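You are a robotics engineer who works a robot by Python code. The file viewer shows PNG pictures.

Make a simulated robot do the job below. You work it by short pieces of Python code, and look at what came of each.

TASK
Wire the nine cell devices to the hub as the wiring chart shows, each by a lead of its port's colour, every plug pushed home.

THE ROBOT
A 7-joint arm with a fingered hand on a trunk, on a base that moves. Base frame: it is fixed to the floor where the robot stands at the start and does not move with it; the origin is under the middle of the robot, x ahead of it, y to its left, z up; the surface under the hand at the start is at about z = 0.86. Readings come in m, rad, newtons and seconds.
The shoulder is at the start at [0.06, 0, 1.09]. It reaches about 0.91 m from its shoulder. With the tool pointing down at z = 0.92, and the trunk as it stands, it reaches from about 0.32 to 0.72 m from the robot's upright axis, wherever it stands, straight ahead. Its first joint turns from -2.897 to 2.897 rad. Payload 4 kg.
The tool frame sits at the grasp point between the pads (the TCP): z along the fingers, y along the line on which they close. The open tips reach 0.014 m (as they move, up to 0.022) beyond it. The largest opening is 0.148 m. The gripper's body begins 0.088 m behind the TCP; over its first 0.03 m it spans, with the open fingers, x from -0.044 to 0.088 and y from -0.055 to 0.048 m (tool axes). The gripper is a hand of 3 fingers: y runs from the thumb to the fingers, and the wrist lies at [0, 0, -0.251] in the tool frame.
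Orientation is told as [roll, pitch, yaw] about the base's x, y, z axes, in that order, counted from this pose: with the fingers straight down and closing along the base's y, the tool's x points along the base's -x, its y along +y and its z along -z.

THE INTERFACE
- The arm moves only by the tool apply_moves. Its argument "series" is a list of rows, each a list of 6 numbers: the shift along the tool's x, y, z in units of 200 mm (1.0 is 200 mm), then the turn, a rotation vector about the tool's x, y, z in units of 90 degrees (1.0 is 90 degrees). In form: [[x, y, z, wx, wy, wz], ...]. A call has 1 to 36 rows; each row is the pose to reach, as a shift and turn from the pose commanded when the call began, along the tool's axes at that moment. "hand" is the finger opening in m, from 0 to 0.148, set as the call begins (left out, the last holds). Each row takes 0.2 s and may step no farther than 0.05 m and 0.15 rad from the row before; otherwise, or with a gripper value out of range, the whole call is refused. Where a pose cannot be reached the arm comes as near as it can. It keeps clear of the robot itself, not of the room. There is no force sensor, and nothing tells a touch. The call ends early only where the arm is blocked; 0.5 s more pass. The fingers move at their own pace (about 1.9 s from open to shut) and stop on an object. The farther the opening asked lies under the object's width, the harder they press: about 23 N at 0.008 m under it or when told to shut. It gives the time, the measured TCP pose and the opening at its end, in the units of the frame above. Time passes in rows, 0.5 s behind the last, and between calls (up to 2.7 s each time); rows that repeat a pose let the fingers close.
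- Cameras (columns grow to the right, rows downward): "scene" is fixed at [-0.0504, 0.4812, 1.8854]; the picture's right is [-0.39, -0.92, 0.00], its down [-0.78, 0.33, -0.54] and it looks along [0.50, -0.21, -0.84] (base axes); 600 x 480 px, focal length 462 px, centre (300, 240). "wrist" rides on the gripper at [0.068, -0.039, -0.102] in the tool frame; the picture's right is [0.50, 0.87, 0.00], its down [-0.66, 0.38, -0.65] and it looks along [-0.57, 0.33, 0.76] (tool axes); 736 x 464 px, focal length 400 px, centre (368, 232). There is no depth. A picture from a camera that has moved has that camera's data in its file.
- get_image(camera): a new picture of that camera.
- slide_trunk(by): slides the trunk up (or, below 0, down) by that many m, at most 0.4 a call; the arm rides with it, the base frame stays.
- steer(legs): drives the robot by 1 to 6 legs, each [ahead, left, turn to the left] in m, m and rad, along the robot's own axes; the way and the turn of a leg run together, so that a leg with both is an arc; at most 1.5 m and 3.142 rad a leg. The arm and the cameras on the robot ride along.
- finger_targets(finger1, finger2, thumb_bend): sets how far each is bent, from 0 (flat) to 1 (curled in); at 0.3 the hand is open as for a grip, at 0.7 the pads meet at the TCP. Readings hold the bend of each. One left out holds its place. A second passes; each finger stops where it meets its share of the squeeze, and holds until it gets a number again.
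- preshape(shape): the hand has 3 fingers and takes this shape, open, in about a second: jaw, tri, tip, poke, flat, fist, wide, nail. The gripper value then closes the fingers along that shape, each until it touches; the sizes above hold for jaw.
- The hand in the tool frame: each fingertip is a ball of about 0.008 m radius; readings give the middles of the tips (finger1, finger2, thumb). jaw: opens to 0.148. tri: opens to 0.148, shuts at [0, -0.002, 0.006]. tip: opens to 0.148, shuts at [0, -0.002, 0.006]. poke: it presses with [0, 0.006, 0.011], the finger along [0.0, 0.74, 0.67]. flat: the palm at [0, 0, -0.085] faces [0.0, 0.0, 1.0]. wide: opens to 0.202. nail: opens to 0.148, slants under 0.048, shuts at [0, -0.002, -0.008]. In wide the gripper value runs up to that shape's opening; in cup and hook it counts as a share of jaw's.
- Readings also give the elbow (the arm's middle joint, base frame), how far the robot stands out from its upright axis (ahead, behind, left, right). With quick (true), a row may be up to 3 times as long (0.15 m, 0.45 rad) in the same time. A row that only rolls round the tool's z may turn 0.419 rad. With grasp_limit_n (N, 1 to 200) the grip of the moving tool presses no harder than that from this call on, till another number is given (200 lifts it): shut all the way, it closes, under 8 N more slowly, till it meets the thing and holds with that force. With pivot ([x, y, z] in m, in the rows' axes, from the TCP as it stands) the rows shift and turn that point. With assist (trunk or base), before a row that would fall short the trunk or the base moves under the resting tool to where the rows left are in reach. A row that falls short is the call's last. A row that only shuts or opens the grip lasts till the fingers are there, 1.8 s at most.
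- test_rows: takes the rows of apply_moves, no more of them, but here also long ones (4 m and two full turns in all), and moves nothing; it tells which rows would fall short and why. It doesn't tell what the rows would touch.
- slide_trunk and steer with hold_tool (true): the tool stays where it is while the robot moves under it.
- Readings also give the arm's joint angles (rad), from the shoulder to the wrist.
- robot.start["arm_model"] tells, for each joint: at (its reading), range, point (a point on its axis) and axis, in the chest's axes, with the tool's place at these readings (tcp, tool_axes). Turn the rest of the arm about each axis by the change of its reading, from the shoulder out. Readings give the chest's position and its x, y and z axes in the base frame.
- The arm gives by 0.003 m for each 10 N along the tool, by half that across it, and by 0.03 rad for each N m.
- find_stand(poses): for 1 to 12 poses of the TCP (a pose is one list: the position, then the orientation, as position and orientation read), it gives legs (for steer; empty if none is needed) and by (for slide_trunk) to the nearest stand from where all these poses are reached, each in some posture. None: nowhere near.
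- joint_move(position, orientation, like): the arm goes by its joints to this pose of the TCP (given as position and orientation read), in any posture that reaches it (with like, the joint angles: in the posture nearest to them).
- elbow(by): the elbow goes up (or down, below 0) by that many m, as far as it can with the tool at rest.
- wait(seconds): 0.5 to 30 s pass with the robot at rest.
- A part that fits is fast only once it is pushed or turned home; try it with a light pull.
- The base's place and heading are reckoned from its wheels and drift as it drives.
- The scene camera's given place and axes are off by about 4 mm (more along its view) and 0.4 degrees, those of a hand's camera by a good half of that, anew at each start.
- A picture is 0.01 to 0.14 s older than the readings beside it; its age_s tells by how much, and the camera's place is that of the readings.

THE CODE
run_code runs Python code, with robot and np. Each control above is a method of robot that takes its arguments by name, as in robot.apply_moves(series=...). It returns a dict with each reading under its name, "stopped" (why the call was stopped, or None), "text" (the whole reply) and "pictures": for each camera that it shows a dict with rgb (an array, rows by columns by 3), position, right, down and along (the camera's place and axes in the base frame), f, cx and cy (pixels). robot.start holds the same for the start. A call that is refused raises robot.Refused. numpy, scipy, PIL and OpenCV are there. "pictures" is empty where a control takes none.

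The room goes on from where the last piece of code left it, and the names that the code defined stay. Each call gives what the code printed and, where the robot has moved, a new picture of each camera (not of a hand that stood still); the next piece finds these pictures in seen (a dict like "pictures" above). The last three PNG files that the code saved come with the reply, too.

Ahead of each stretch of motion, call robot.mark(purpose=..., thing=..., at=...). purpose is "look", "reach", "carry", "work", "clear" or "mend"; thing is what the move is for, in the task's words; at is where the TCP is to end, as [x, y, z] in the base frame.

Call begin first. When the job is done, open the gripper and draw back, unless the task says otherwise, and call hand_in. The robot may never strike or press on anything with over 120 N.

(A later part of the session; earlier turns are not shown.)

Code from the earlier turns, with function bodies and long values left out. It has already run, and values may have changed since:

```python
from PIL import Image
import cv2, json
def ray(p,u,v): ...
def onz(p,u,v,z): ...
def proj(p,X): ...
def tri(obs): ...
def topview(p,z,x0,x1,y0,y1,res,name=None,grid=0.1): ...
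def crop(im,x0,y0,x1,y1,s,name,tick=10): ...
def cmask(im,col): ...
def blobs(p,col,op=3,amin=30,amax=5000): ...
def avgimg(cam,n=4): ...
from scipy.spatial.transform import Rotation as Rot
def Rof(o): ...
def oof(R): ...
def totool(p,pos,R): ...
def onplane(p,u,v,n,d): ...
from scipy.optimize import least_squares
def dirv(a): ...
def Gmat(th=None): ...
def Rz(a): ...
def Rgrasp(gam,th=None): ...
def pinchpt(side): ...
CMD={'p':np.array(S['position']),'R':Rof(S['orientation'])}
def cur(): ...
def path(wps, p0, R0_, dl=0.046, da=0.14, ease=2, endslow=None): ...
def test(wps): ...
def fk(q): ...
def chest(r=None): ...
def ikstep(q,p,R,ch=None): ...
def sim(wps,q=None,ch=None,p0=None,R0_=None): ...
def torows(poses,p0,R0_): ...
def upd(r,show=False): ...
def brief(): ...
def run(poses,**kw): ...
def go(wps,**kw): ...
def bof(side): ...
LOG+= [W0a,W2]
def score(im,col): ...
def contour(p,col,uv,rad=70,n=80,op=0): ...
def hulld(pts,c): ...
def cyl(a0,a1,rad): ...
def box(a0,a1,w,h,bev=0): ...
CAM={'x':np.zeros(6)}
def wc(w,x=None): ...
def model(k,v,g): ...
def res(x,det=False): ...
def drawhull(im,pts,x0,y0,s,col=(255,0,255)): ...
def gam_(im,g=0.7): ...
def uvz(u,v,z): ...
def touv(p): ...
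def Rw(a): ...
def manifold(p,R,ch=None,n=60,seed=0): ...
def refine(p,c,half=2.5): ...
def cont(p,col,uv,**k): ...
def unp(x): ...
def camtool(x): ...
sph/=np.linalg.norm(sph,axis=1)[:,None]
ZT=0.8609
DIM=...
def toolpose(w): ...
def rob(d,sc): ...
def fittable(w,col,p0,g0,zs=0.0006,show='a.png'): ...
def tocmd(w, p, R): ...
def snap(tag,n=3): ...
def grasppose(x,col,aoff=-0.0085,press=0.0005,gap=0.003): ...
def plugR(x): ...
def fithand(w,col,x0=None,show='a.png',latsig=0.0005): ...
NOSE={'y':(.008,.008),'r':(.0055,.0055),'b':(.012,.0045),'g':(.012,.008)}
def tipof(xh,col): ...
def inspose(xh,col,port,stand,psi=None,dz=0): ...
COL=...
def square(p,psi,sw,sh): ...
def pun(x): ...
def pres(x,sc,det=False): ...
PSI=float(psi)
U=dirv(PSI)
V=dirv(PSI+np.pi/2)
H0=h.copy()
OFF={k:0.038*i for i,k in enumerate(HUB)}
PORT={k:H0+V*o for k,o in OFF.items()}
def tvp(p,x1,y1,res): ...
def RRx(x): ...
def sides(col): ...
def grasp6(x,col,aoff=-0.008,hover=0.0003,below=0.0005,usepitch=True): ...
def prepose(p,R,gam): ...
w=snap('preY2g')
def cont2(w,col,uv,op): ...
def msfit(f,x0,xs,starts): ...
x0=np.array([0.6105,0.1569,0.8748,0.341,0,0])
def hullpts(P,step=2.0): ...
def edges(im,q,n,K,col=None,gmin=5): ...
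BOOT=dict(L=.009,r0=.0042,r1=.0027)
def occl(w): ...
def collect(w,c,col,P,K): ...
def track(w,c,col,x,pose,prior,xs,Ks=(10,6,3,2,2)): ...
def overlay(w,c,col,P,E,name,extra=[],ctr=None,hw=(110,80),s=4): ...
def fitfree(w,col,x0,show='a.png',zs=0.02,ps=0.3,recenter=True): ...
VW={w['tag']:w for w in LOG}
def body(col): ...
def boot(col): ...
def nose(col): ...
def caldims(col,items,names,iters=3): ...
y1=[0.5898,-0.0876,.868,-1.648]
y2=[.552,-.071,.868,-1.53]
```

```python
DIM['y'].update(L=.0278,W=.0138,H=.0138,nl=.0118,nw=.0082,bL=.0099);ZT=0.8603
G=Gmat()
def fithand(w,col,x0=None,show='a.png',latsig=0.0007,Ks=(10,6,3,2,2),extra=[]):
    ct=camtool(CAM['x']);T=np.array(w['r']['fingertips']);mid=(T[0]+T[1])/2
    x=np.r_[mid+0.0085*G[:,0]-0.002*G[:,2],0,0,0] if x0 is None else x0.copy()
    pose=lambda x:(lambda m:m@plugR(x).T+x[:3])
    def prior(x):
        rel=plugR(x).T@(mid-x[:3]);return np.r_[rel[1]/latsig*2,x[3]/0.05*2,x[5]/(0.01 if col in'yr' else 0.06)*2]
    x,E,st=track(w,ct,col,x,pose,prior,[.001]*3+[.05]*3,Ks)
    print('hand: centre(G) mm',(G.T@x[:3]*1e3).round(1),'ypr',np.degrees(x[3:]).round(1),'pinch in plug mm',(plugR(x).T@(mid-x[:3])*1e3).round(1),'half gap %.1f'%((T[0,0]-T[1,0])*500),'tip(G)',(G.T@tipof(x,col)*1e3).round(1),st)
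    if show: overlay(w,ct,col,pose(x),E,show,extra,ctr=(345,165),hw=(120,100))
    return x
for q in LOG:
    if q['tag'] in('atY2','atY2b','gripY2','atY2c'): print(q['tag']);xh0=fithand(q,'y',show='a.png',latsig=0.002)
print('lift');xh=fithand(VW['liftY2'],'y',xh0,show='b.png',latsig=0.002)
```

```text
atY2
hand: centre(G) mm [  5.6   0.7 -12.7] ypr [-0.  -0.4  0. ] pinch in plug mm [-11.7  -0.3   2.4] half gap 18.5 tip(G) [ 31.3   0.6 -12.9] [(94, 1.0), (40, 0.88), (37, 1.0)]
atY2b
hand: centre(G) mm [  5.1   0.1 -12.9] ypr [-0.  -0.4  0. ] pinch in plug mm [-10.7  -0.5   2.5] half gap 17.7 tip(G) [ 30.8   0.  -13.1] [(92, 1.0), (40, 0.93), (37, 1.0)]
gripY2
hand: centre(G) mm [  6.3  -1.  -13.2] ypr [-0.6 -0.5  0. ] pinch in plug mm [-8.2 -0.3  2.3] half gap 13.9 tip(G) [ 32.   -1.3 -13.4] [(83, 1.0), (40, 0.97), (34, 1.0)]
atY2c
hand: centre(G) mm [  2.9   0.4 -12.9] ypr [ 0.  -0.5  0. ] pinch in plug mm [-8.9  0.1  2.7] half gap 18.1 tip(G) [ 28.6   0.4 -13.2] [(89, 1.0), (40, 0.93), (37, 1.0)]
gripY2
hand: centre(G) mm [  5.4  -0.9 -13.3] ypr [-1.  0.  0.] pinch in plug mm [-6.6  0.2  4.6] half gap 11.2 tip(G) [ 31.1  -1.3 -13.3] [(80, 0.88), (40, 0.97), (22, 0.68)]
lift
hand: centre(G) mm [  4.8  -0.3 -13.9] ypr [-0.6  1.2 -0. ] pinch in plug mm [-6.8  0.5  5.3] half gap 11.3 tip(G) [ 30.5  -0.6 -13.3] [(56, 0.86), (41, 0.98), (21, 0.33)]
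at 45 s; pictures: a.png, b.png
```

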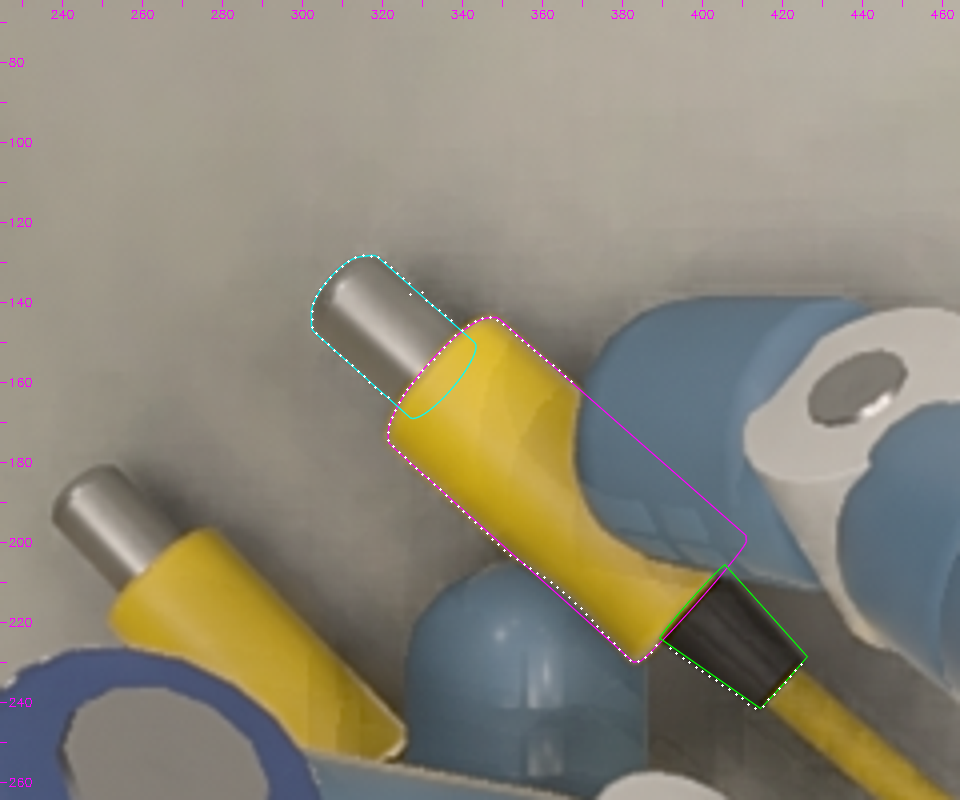

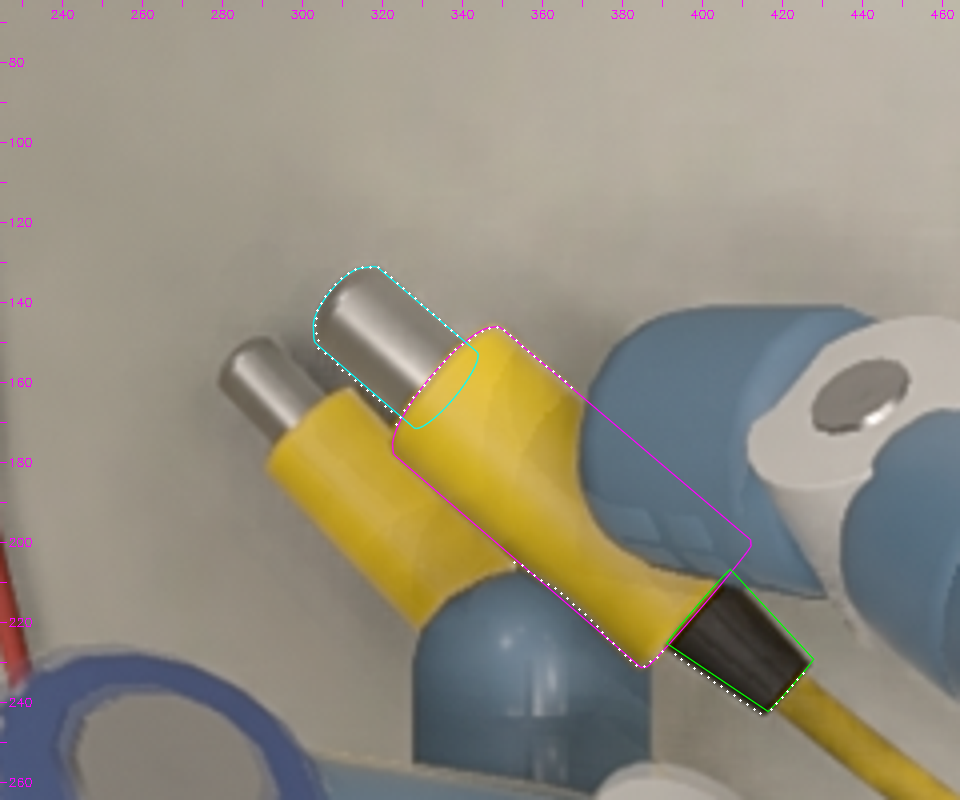

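```python
xa=fitfree(VW['IO3a'],'y',x0,show=None);xb=fitfree(w,'y',x0,show=None);x=(xa+xb)/2
def grasp6(x,col,aoff=-0.0095,hover=0.0003,below=0.0005,usepitch=True):
    so,sp=sides(col);Rp=RRx(x) if usepitch else Rz(x[3]);R=Rp@Gmat().T
    p=x[:3]+aoff*Rp[:,0]-below*Rp[:,2]-R@pinchpt(sp)
    low=min((p+R@(pinchpt(so)+[s*so,0,0]))[2] for s in(-1,1))
    p[2]+=max(0,ZT+0.009+hover-low)
    return p,R
p,R=grasp6(x,'y',usepitch=False);print(p)
go([(p-0.006*dirv(x[3])+[0,0,0.013],R),(p,R)],dl=0.02,ease=1,endslow=3)
w=snap('atY2d');xh=fithand(w,'y',latsig=0.003)
```

```text
plug y [0.6103 0.157  0.873 ] above rest mm 5.8 yaw 0.341 pitch,roll deg [-1.2  0. ] [(121, 0.96), (51, 0.78), (42, 1.0)]
plug y [0.6094 0.1573 0.8754] above rest mm 8.2 yaw 0.354 pitch,roll deg [-2.1  0. ] [(89, 0.93), (32, 1.0), (17, 1.0)]
[0.6046 0.1553 0.8829]
t 45.9 p [0.606  0.1551 0.8836] err mm [ 1.4 -0.2  0.7] rot [ 0.002  0.006 -0.   ] q [ 0.24  0.72  0.64  1.9  -1.33  0.32 -2.1 ] chest [-0.0011, 0.0002, 1.0894] bend [0.63, 0.63, 1.0] tips [[0.0182, 0.0107, 0.0063], [-0.0174, 0.0098, 0.0053], [0.0001, 0.0278, -0.0387]]
hand: centre(G) mm [ 6.1  0.6 -8.9] ypr [ 0.2 -1.1  0. ] pinch in plug mm [-12.1  -0.9  -1.5] half gap 17.8 tip(G) [31.8  0.7 -9.4] [(105, 0.95), (40, 1.0), (37, 0.97)]
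at 46 s; pictures: scene, wrist, a.png
```

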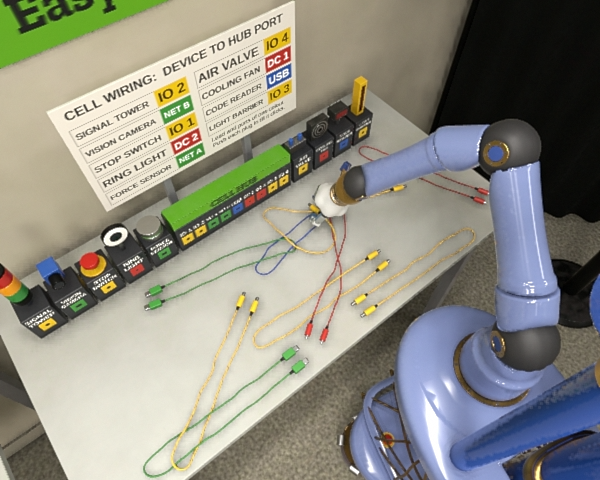

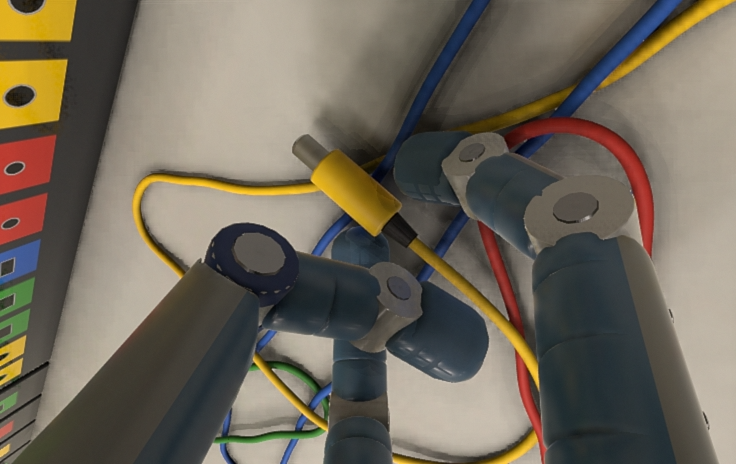

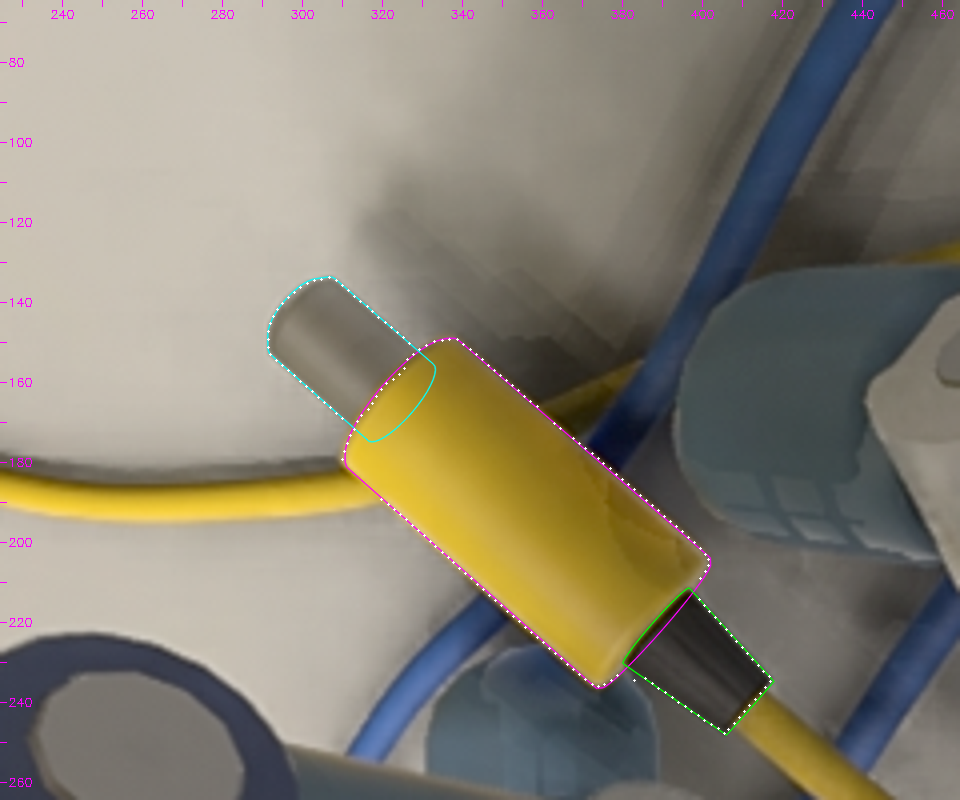

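```python
upd(robot.finger_targets(finger1=0.666,finger2=0.666));brief()
w=snap('gripY2d');xh=fithand(w,'y',xh,show='a.png')
robot.mark(purpose='carry',thing='yellow lead plug to hub port IO 3',at=[float(a) for a in PORT['IO3']-0.045*U+[0,0,0.012]])
p,R=inspose(xh,'y',PORT['IO3'],0.014)
p0=CMD['p']
go([(p0+[0,0.004,0.022],CMD['R']),(p-0.018*U-0.012*V+[0,0,0.002],R),(p,R)],dl=0.025,endslow=3)
w=snap('IO3b');xh=fithand(w,'y',xh,show='b.png')
```

```text
t 47.4 p [0.606  0.155  0.8839] err mm [ 1.4 -0.3  1. ] rot [ 0.     0.005 -0.   ] q [ 0.24  0.72  0.64  1.9  -1.34  0.32 -2.09] chest [-0.0012, 0.0002, 1.0894] bend [0.66, 0.66, 1.0] tips [[0.0153, 0.0074, 0.0067], [-0.013, 0.0083, 0.0058], [0.0001, 0.0278, -0.0387]]
hand: centre(G) mm [ 6.9 -1.1 -8.7] ypr [-1.1 -1.5  0. ] pinch in plug mm [-10.5  -0.3  -0.9] half gap 14.1 tip(G) [32.6 -1.6 -9.4] [(83, 0.96), (41, 1.0), (37, 1.0)]
t 49.5 p [0.6596 0.2289 0.9057] err mm [-0.7 -0.1 -1.6] rot [-0.001  0.001  0.002] q [ 0.08  0.85  0.69  1.59 -1.21  0.52 -2.15] chest [-0.0012, 0.0001, 1.0894] bend [0.66, 0.67, 1.0] tips [[0.0122, 0.0074, 0.0074], [-0.013, 0.0071, 0.0059], [0.0001, 0.0278, -0.0387]]
hand: centre(G) mm [ 6.7  0.3 -8.8] ypr [-0.5  2.3  0. ] pinch in plug mm [-9.7 -0.  -0.2] half gap 12.6 tip(G) [32.4  0.1 -7.8] [(84, 0.94), (42, 0.95), (32, 0.72)]
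at 49 s; pictures: scene, wrist, a.png, b.png
```

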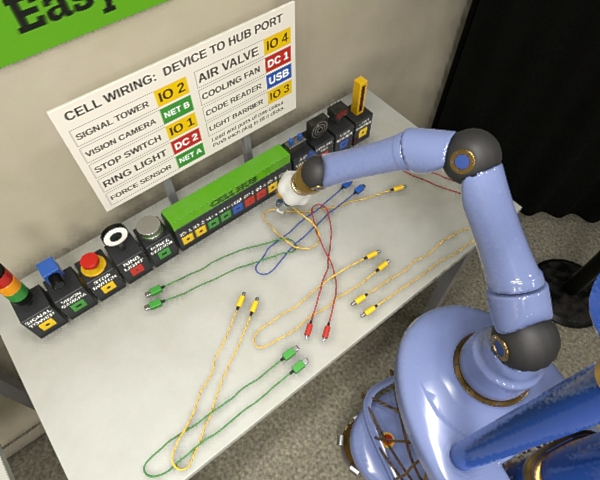

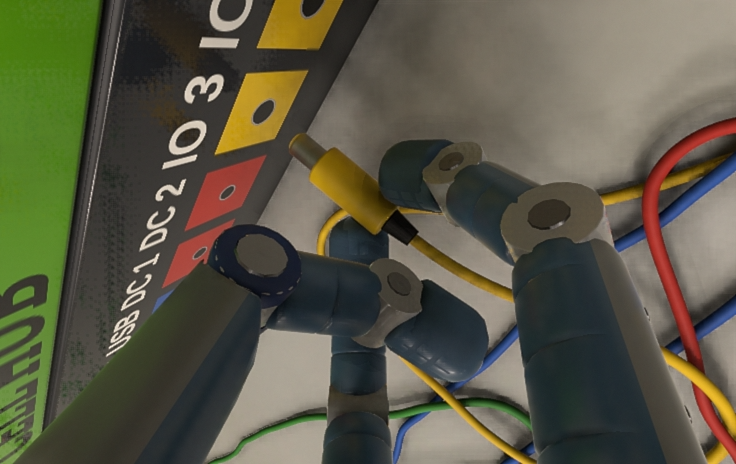

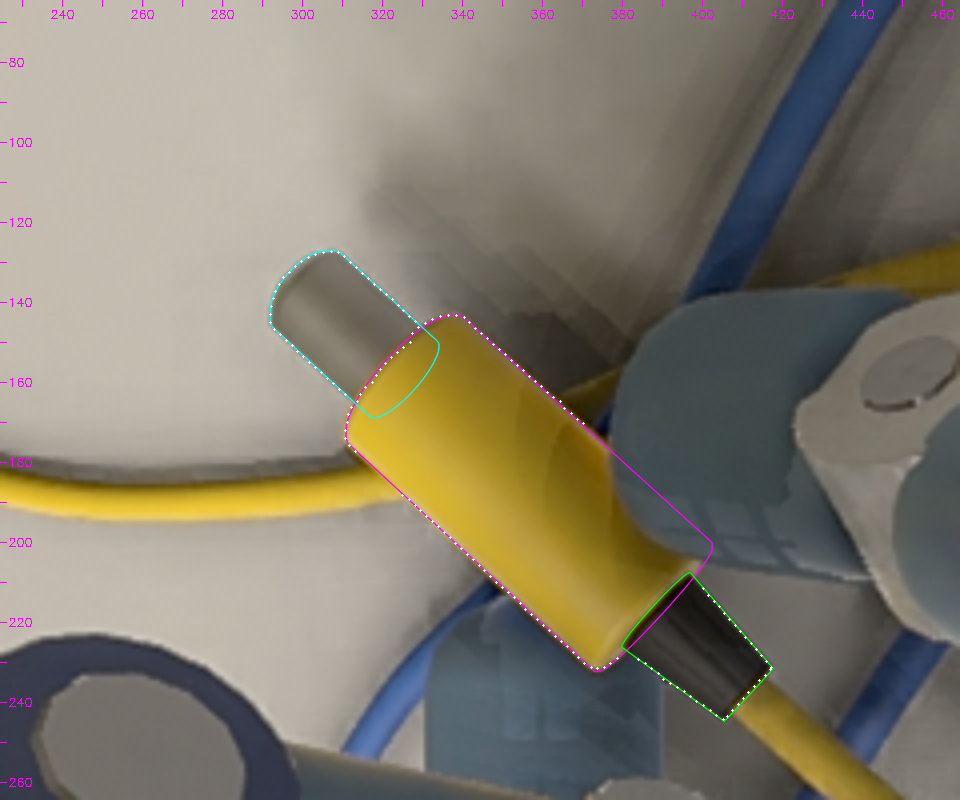

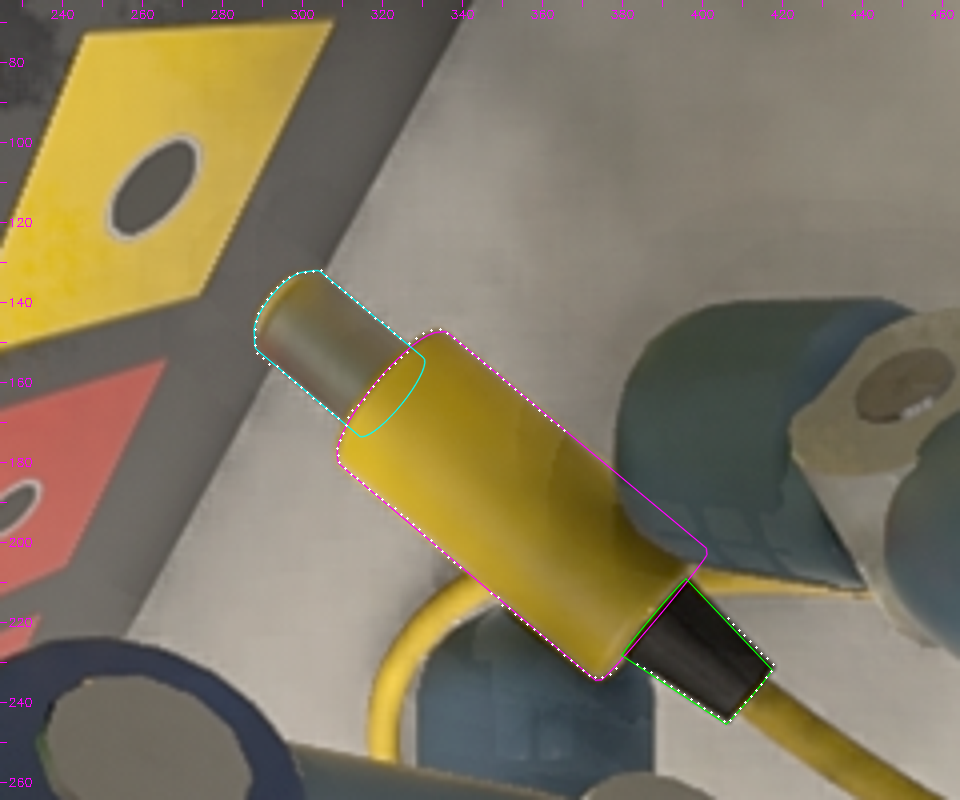

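```python
WORLD={'d':np.zeros(3),'psi':0.0}   # drift of the base frame against the table
def portp(k): return H0+WORLD['d']+dirv(PSI+WORLD['psi']+np.pi/2)*OFF[k]
def fitport(w,key,xh=None,col=None,Ks=(14,7,3,2),psisig=0.003,names=None):
    c=wc(w);im=w['rgb'].astype(np.float32);O=occl(w);ct=camtool(CAM['x']);psi0=PSI+WORLD['psi']
    if xh is not None: O=O+[proj(ct,m@plugR(xh).T+xh[:3]) for m in(body(col),nose(col))]
    names=names or [k for k in OFF if -0.06<OFF[k]-OFF[key]<0.2];p0=portp(key)
    def sqs(x,k): return proj(c,(box(0,1e-5,.03,.03)+[0,OFF[k]-OFF[key],0])@(Rot.from_rotvec(x[3:]).as_matrix()@Rz(psi0)).T+p0+x[:3])
    x=np.zeros(6)
    for K in Ks:
        E={}
        for k in names:
            q,n=hullpts(sqs(x,k),3.0);keep=np.ones(len(q),bool)
            for o in O: keep&=hulld(o,q)>3
            if keep.any():
                e=edges(im,q[keep],n[keep],K,COL[k],gmin=6)
                if len(e)>8:E[k]=e
        f=lambda x:np.concatenate([rob(hulld(sqs(x,k),e)-0.1,max(0.4,K/4)) for k,e in E.items()]+[x[:3]/0.01,x[3:]/[.0015,.0015,psisig]*3])
        x=least_squares(f,x,x_scale=[.001]*3+[.01]*3,max_nfev=20).x
    st={k:(len(e),round(float(np.mean(abs(hulld(sqs(x,k),e))<0.6)),2)) for k,e in E.items()}
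    tp,tR=toolpose(w);Rp=tR.T@Rot.from_rotvec(x[3:]).as_matrix()@Rz(psi0);pp=tR.T@(p0+x[:3]-tp)
    print('port',key,'shift uvz mm',(Rz(psi0).T@x[:3]*1e3).round(1),'rot',x[3:].round(4),st)
    return pp,Rp,[sqs(x,k) for k in E],x
def relerr(xh,col,pp,Rp):
    e=Rp.T@(tipof(xh,col)-pp);a=Rot.from_matrix(Rp.T@plugR(xh)).as_euler('ZYX');a=np.degrees([a[0],-a[1],a[2]])
    print('tip from socket (in, left, up) mm',(e*1e3).round(2),'ypr',a.round(1));return e,a
def alignpose(xh,col,pp,Rp,depth,bias=(0,0),turn=True):
    # commanded pose that puts the nose tip 'depth' inside the socket's mouth, the plug on its axis
    Rr=Rp@plugR(xh).T if turn else np.eye(3)
    t=pp+Rp@np.array([depth,bias[0],bias[1]])-Rr@tipof(xh,col)
    return CMD['p']+CMD['R']@t,CMD['R']@Rr
pp,Rp,sq_,xx=fitport(w,'IO3',xh,'y');relerr(xh,'y',pp,Rp)
xh=fithand(w,'y',xh,show='b.png',extra=sq_,latsig=0.003);relerr(xh,'y',pp,Rp)
```

```text
port IO3 shift uvz mm [0.8 0.1 0.1] rot [-0.0003  0.0005 -0.0003] {'IO4': (53, 1.0), 'IO3': (96, 1.0), 'DC2': (77, 1.0), 'DC1': (9, 1.0)}
tip from socket (in, left, up) mm [-14.94   0.15  -0.36] ypr [ 0.6  3.7 -0.1]
hand: centre(G) mm [ 6.7  0.3 -8.8] ypr [-0.5  2.3  0. ] pinch in plug mm [-9.7 -0.  -0.2] half gap 12.6 tip(G) [32.4  0.1 -7.7] [(84, 0.94), (42, 0.95), (32, 0.72)]
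tip from socket (in, left, up) mm [-14.94   0.14  -0.35] ypr [ 0.6  3.7 -0.1]
at 49 s; pictures: b.png
```

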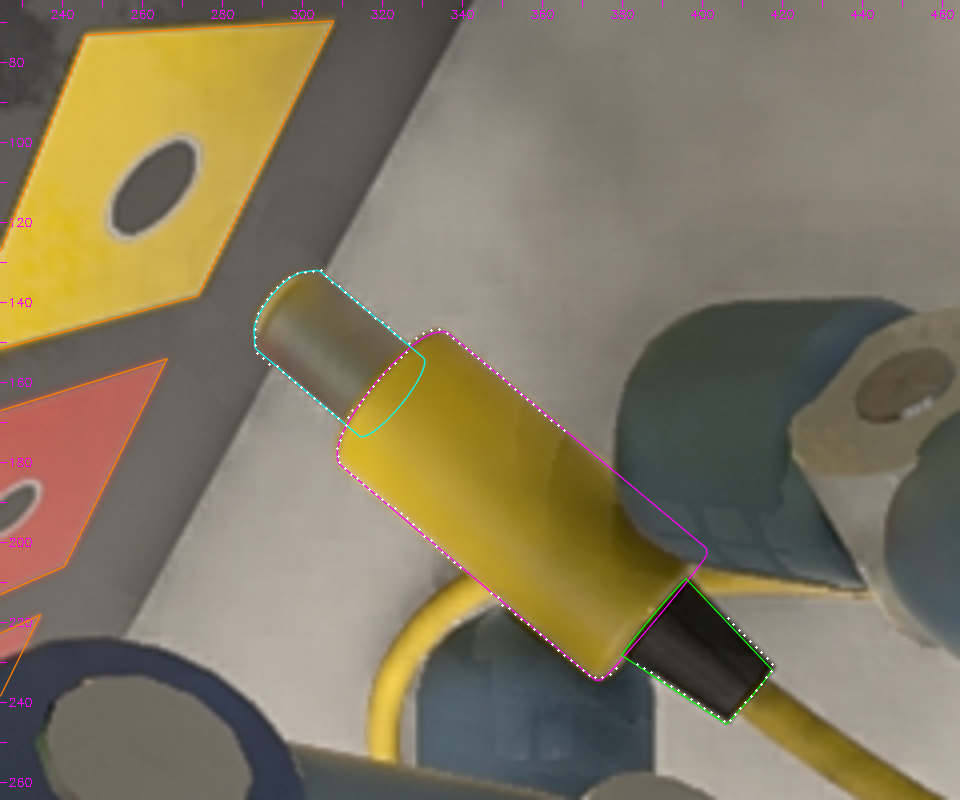

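```python
robot.mark(purpose='work',thing='push yellow plug into hub port IO 3',at=[float(a) for a in PORT['IO3']-0.02*U+[0,0,0.009]])
ps=[alignpose(xh,'y',pp,Rp,d) for d in(-0.010,-0.005,-0.001,0.003,0.006)]
run(ps)
w=snap('IO3c');pp,Rp,sq_,xx=fitport(w,'IO3',xh,'y');xh2=fithand(w,'y',xh,show='b.png',extra=sq_,latsig=0.003);relerr(xh2,'y',pp,Rp)
```

```text
t 50.9 p [0.6815 0.234  0.9082] err mm [ 0.5 -0.8 -1.6] rot [ 0.001  0.003 -0.002] q [ 0.08  0.95  0.76  1.41 -1.09  0.68 -2.34] chest [-0.0014, 0.0001, 1.0894] bend [0.66, 0.66, 0.99] tips [[0.0127, 0.0089, 0.007], [-0.0127, 0.0076, 0.0051], [0.0001, 0.0278, -0.0387]]
port IO3 shift uvz mm [0.3 1.2 0.8] rot [-0.0002  0.0004  0.0002] {'IO4': (82, 1.0), 'IO3': (62, 1.0), 'DC2': (29, 1.0)}
hand: centre(G) mm [ 3.9  0.4 -9.7] ypr [0.4 2.9 0. ] pinch in plug mm [-8.  -0.3  0.7] half gap 12.7 tip(G) [29.5  0.5 -8.4] [(82, 0.99), (32, 0.75), (34, 0.97)]
tip from socket (in, left, up) mm [ 2.69  0.19 -0.37] ypr [0.7 0.5 0.1]
at 51 s; pictures: scene, wrist, b.png
```

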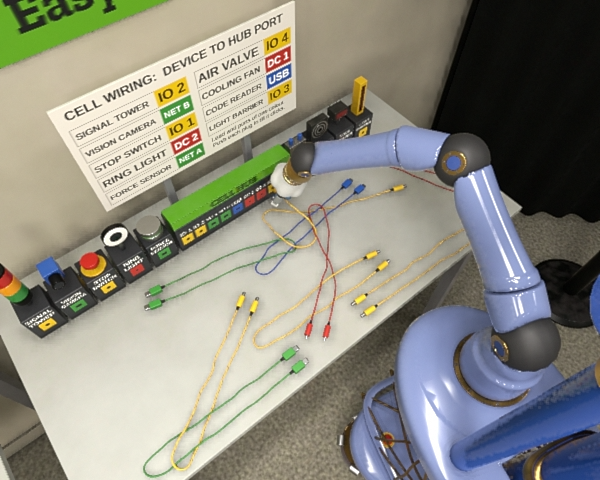

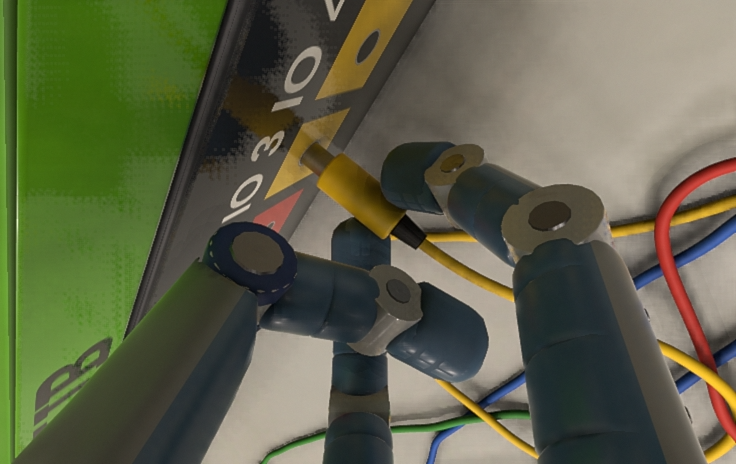

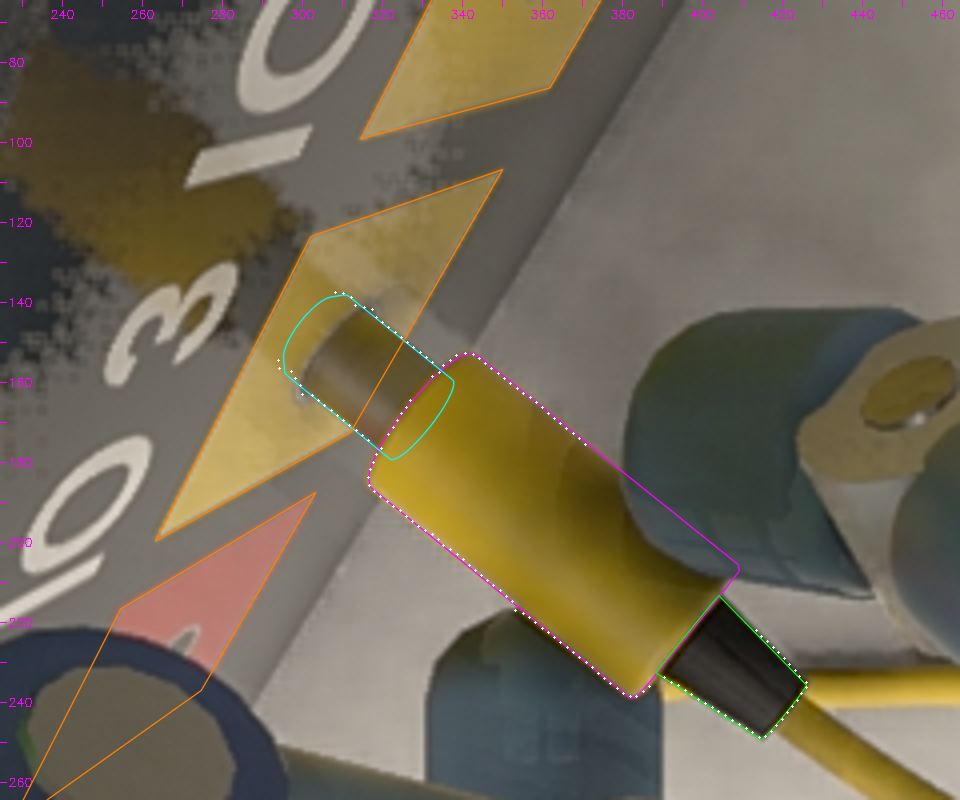

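```python
upd(robot.finger_targets(finger1=0.70,finger2=0.70));brief()
w=snap('IO3d');pp,Rp,sq_,xx=fitport(w,'IO3',xh2,'y');xh3=fithand(w,'y',xh2,show='a.png',extra=sq_,latsig=0.003);e,a=relerr(xh3,'y',pp,Rp)
ax=CMD['R']@Rp[:,0];need=0.0118-e[0]+0.002
run([(CMD['p']+ax*need*f,CMD['R']) for f in(.33,.67,1)])
w=snap('IO3e');pp,Rp,sq_,xx=fitport(w,'IO3',xh3,'y');xh4=fithand(w,'y',xh3,show='b.png',extra=sq_,latsig=0.003,Ks=(16,10,6,3,2));e,a=relerr(xh4,'y',pp,Rp)
```

```text
t 51.8 p [0.6805 0.2348 0.9098] err mm [-0.5  0.  -0. ] rot [ 0.002  0.003 -0.002] q [ 0.08  0.95  0.76  1.41 -1.09  0.68 -2.34] chest [-0.0015, 0.0002, 1.0894] bend [0.65, 0.66, 1.0] tips [[0.0134, 0.0057, 0.0089], [-0.0104, 0.0052, 0.0106], [0.0001, 0.0278, -0.0387]]
port IO3 shift uvz mm [0.3 1.1 0.8] rot [-0.0002  0.0004  0.0001] {'IO4': (81, 1.0), 'IO3': (57, 0.98), 'DC2': (28, 1.0)}
hand: centre(G) mm [  4.9  -1.1 -14.1] ypr [ 2.4 12.   0. ] pinch in plug mm [-4.  -0.2  3.9] half gap 11.9 tip(G) [30.  -0.1 -8.8] [(76, 0.88), (36, 0.78), (20, 0.95)]
tip from socket (in, left, up) mm [ 3.11  0.3  -0.47] ypr [2.7 9.6 0.3]
t 52.8 p [0.6905 0.236  0.9107] err mm [-0.8 -1.6  0.9] rot [ 0.001  0.003 -0.004] q [ 0.07  0.97  0.77  1.36 -1.08  0.7  -2.37] chest [-0.0015, -0.0, 1.0894] bend [0.66, 0.65, 1.0] tips [[0.0122, 0.0049, 0.0086], [-0.0115, 0.0067, 0.0085], [0.0007, 0.0277, -0.0392]]
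port IO3 shift uvz mm [-1.   1.3  1.5] rot [-0.  0. -0.] {'IO4': (73, 1.0)}
hand: centre(G) mm [  7.4   3.6 -16.7] ypr [ 1.2 27.6  0. ] pinch in plug mm [-4.3 -3.8  9.5] half gap 11.8 tip(G) [30.1  4.1 -4.8] [(40, 0.75), (20, 0.55), (13, 0.54)]
tip from socket (in, left, up) mm [14.43  2.11  3.83] ypr [ 1.4 25.2  0.1]
at 53 s; pictures: scene, wrist, a.png, b.png
```

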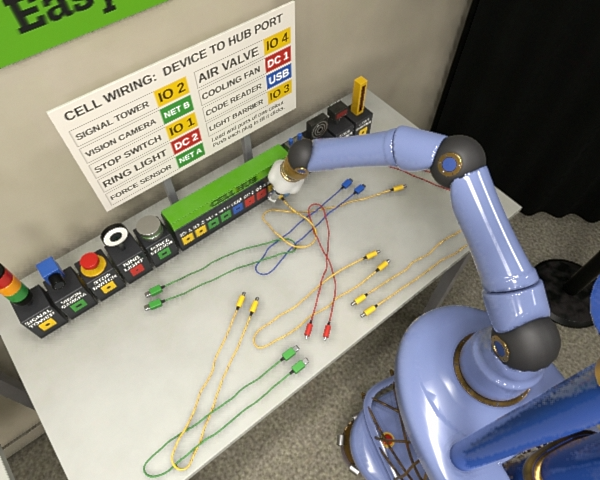

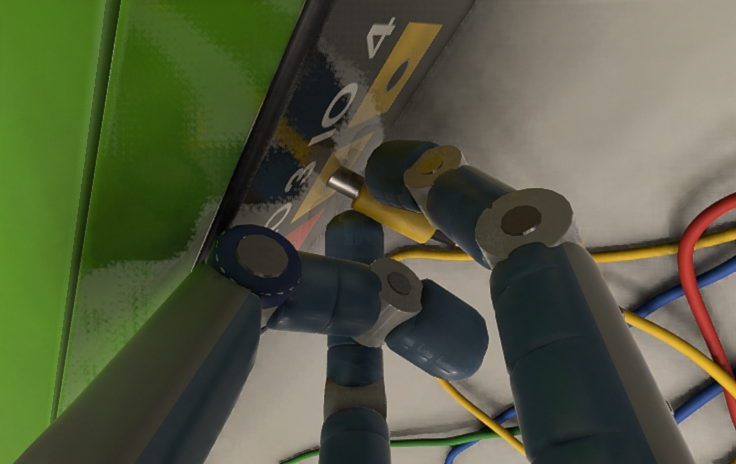

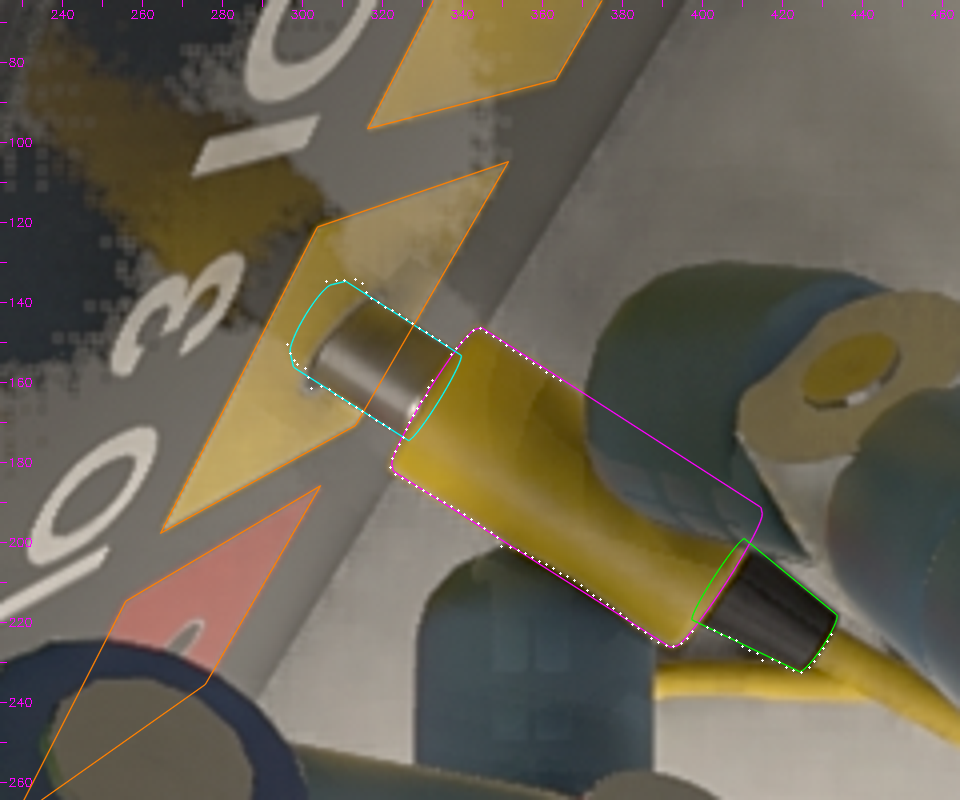

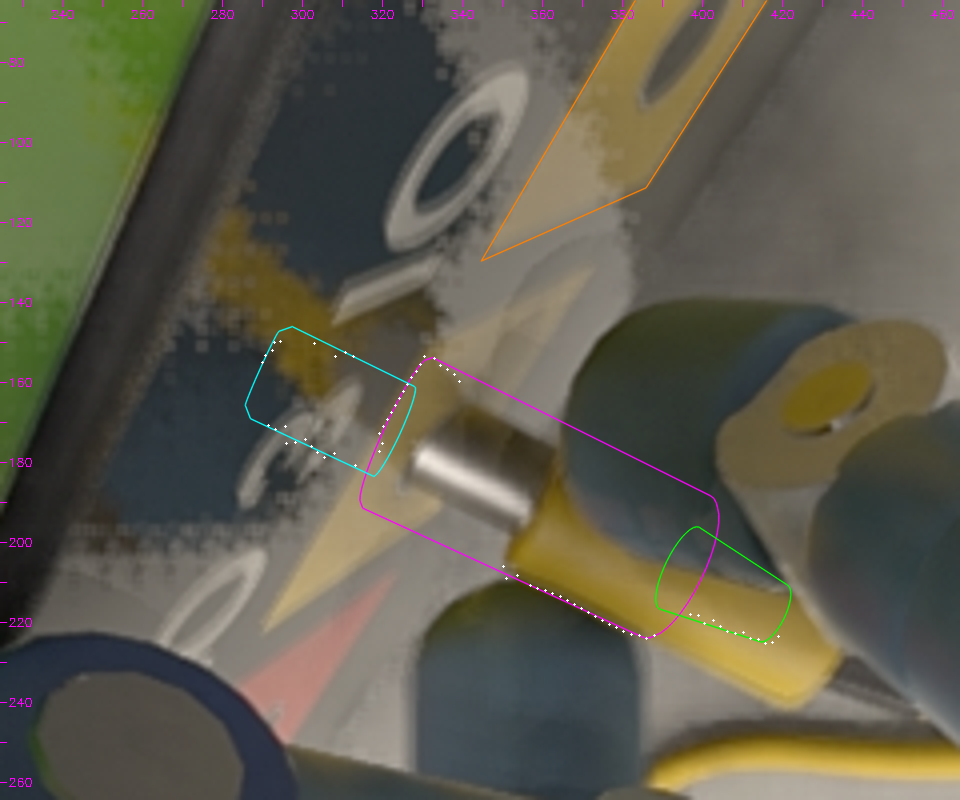

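```python
tip_t=pp+Rp@np.array([0.003,0,0])
for pit in(15,22):
    xi=np.r_[0,0,0,0.03,np.radians(pit),0];xi[:3]=tip_t-plugR(xi)[:,0]*0.0257
    xh4=fithand(w,'y',xi,show='b.png',extra=sq_,latsig=0.003,Ks=(5,3,2));e,a=relerr(xh4,'y',pp,Rp)
crop(gam_(w['rgb']),270,120,490,290,5,'a.png')
```

```text
hand: centre(G) mm [ -6.2   1.1 -19.6] ypr [ 2.  23.1  0. ] pinch in plug mm [ 8.6 -1.6  6.4] half gap 11.8 tip(G) [17.5  1.9 -9.5] [(55, 0.76), (34, 0.79), (15, 0.53)]
tip from socket (in, left, up) mm [ 1.58 -0.14 -0.34] ypr [ 2.2 20.7  0.2]
hand: centre(G) mm [ -5.9   1.  -19.3] ypr [ 1.4 24.1  0. ] pinch in plug mm [ 8.3 -1.5  6.1] half gap 11.8 tip(G) [17.6  1.5 -8.8] [(53, 0.91), (33, 0.85), (14, 0.57)]
tip from socket (in, left, up) mm [ 1.74 -0.49  0.37] ypr [ 1.6 21.7  0.1]
at 53 s; pictures: b.png, a.png
```

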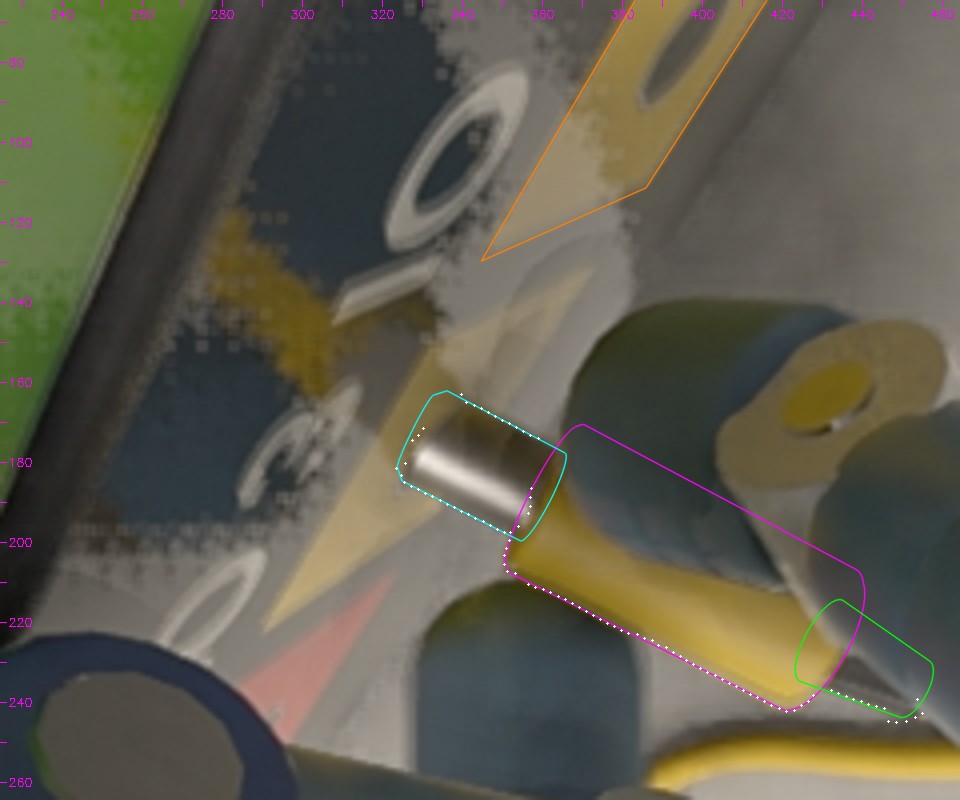

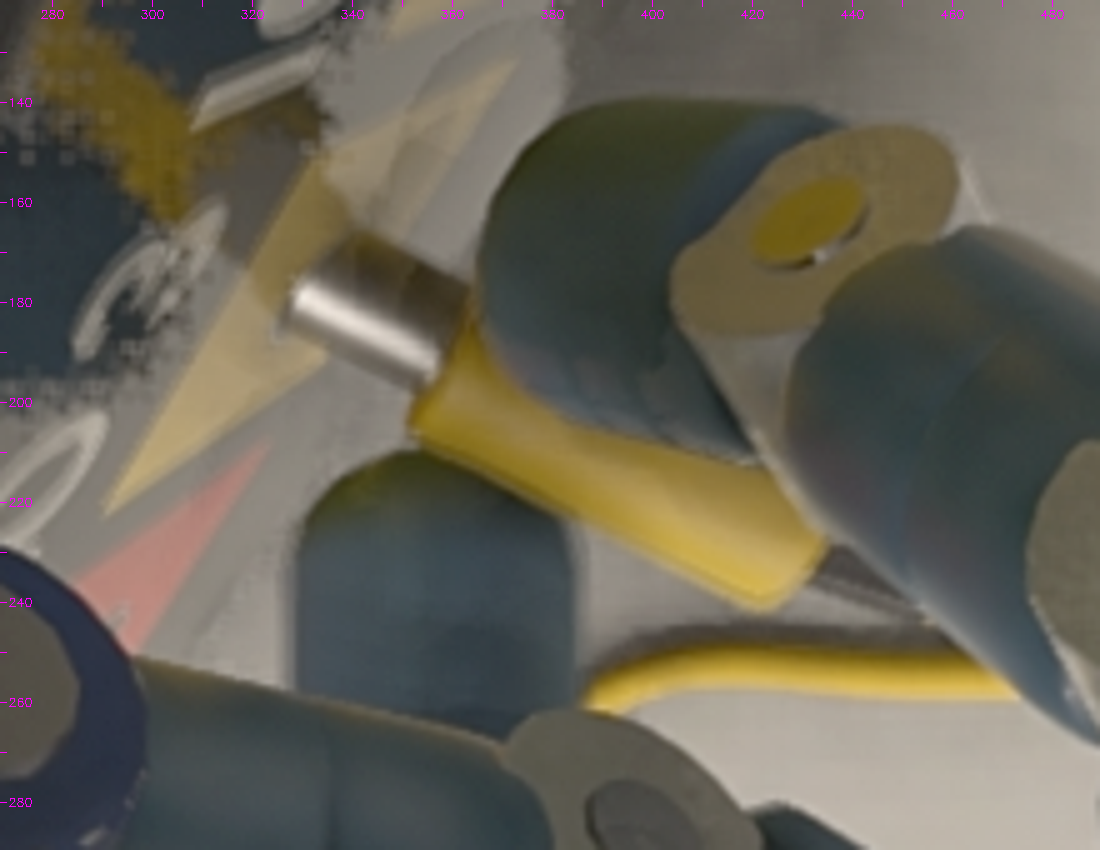

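```python
tl=[('start2',),('preY2e',),('atY2c',),('free665',),('IO3a',),('IO3b',),('IO3d',),('IO3e',),('preY2d',)]
sel=[q for q in LOG if q['tag'] in('start2','preY2e','atY2c','free665','IO3a','IO3b','IO3d','liftY2','gripY2')]
tiles=[]
for q in sel:
    im=crop(gam_(q['rgb']),350,110,660,250,2,None,20);cv2.putText(im,q['tag']+str(q['r']['fingertips'][0]),(40,270),0,0.5,(255,255,0),1);tiles.append(im)
while len(tiles)%2: tiles.append(tiles[-1]*0)
print([q['tag'] for q in sel])
Image.fromarray(np.vstack([np.hstack(tiles[i:i+2]) for i in range(0,6,2)])).save('a.png')
Image.fromarray(np.vstack([np.hstack(tiles[i:i+2]) for i in range(6,len(tiles),2)])).save('b.png')
c=wc(VW['IO3a'])
crop(gam_(VW['IO3a']['rgb']),170,0,310,240,4,'c.png')
```

```text
['start2', 'preY2e', 'gripY2', 'liftY2', 'free665', 'atY2c', 'gripY2', 'liftY2', 'IO3a', 'IO3b', 'IO3d']
at 53 s; pictures: a.png, b.png, c.png
```

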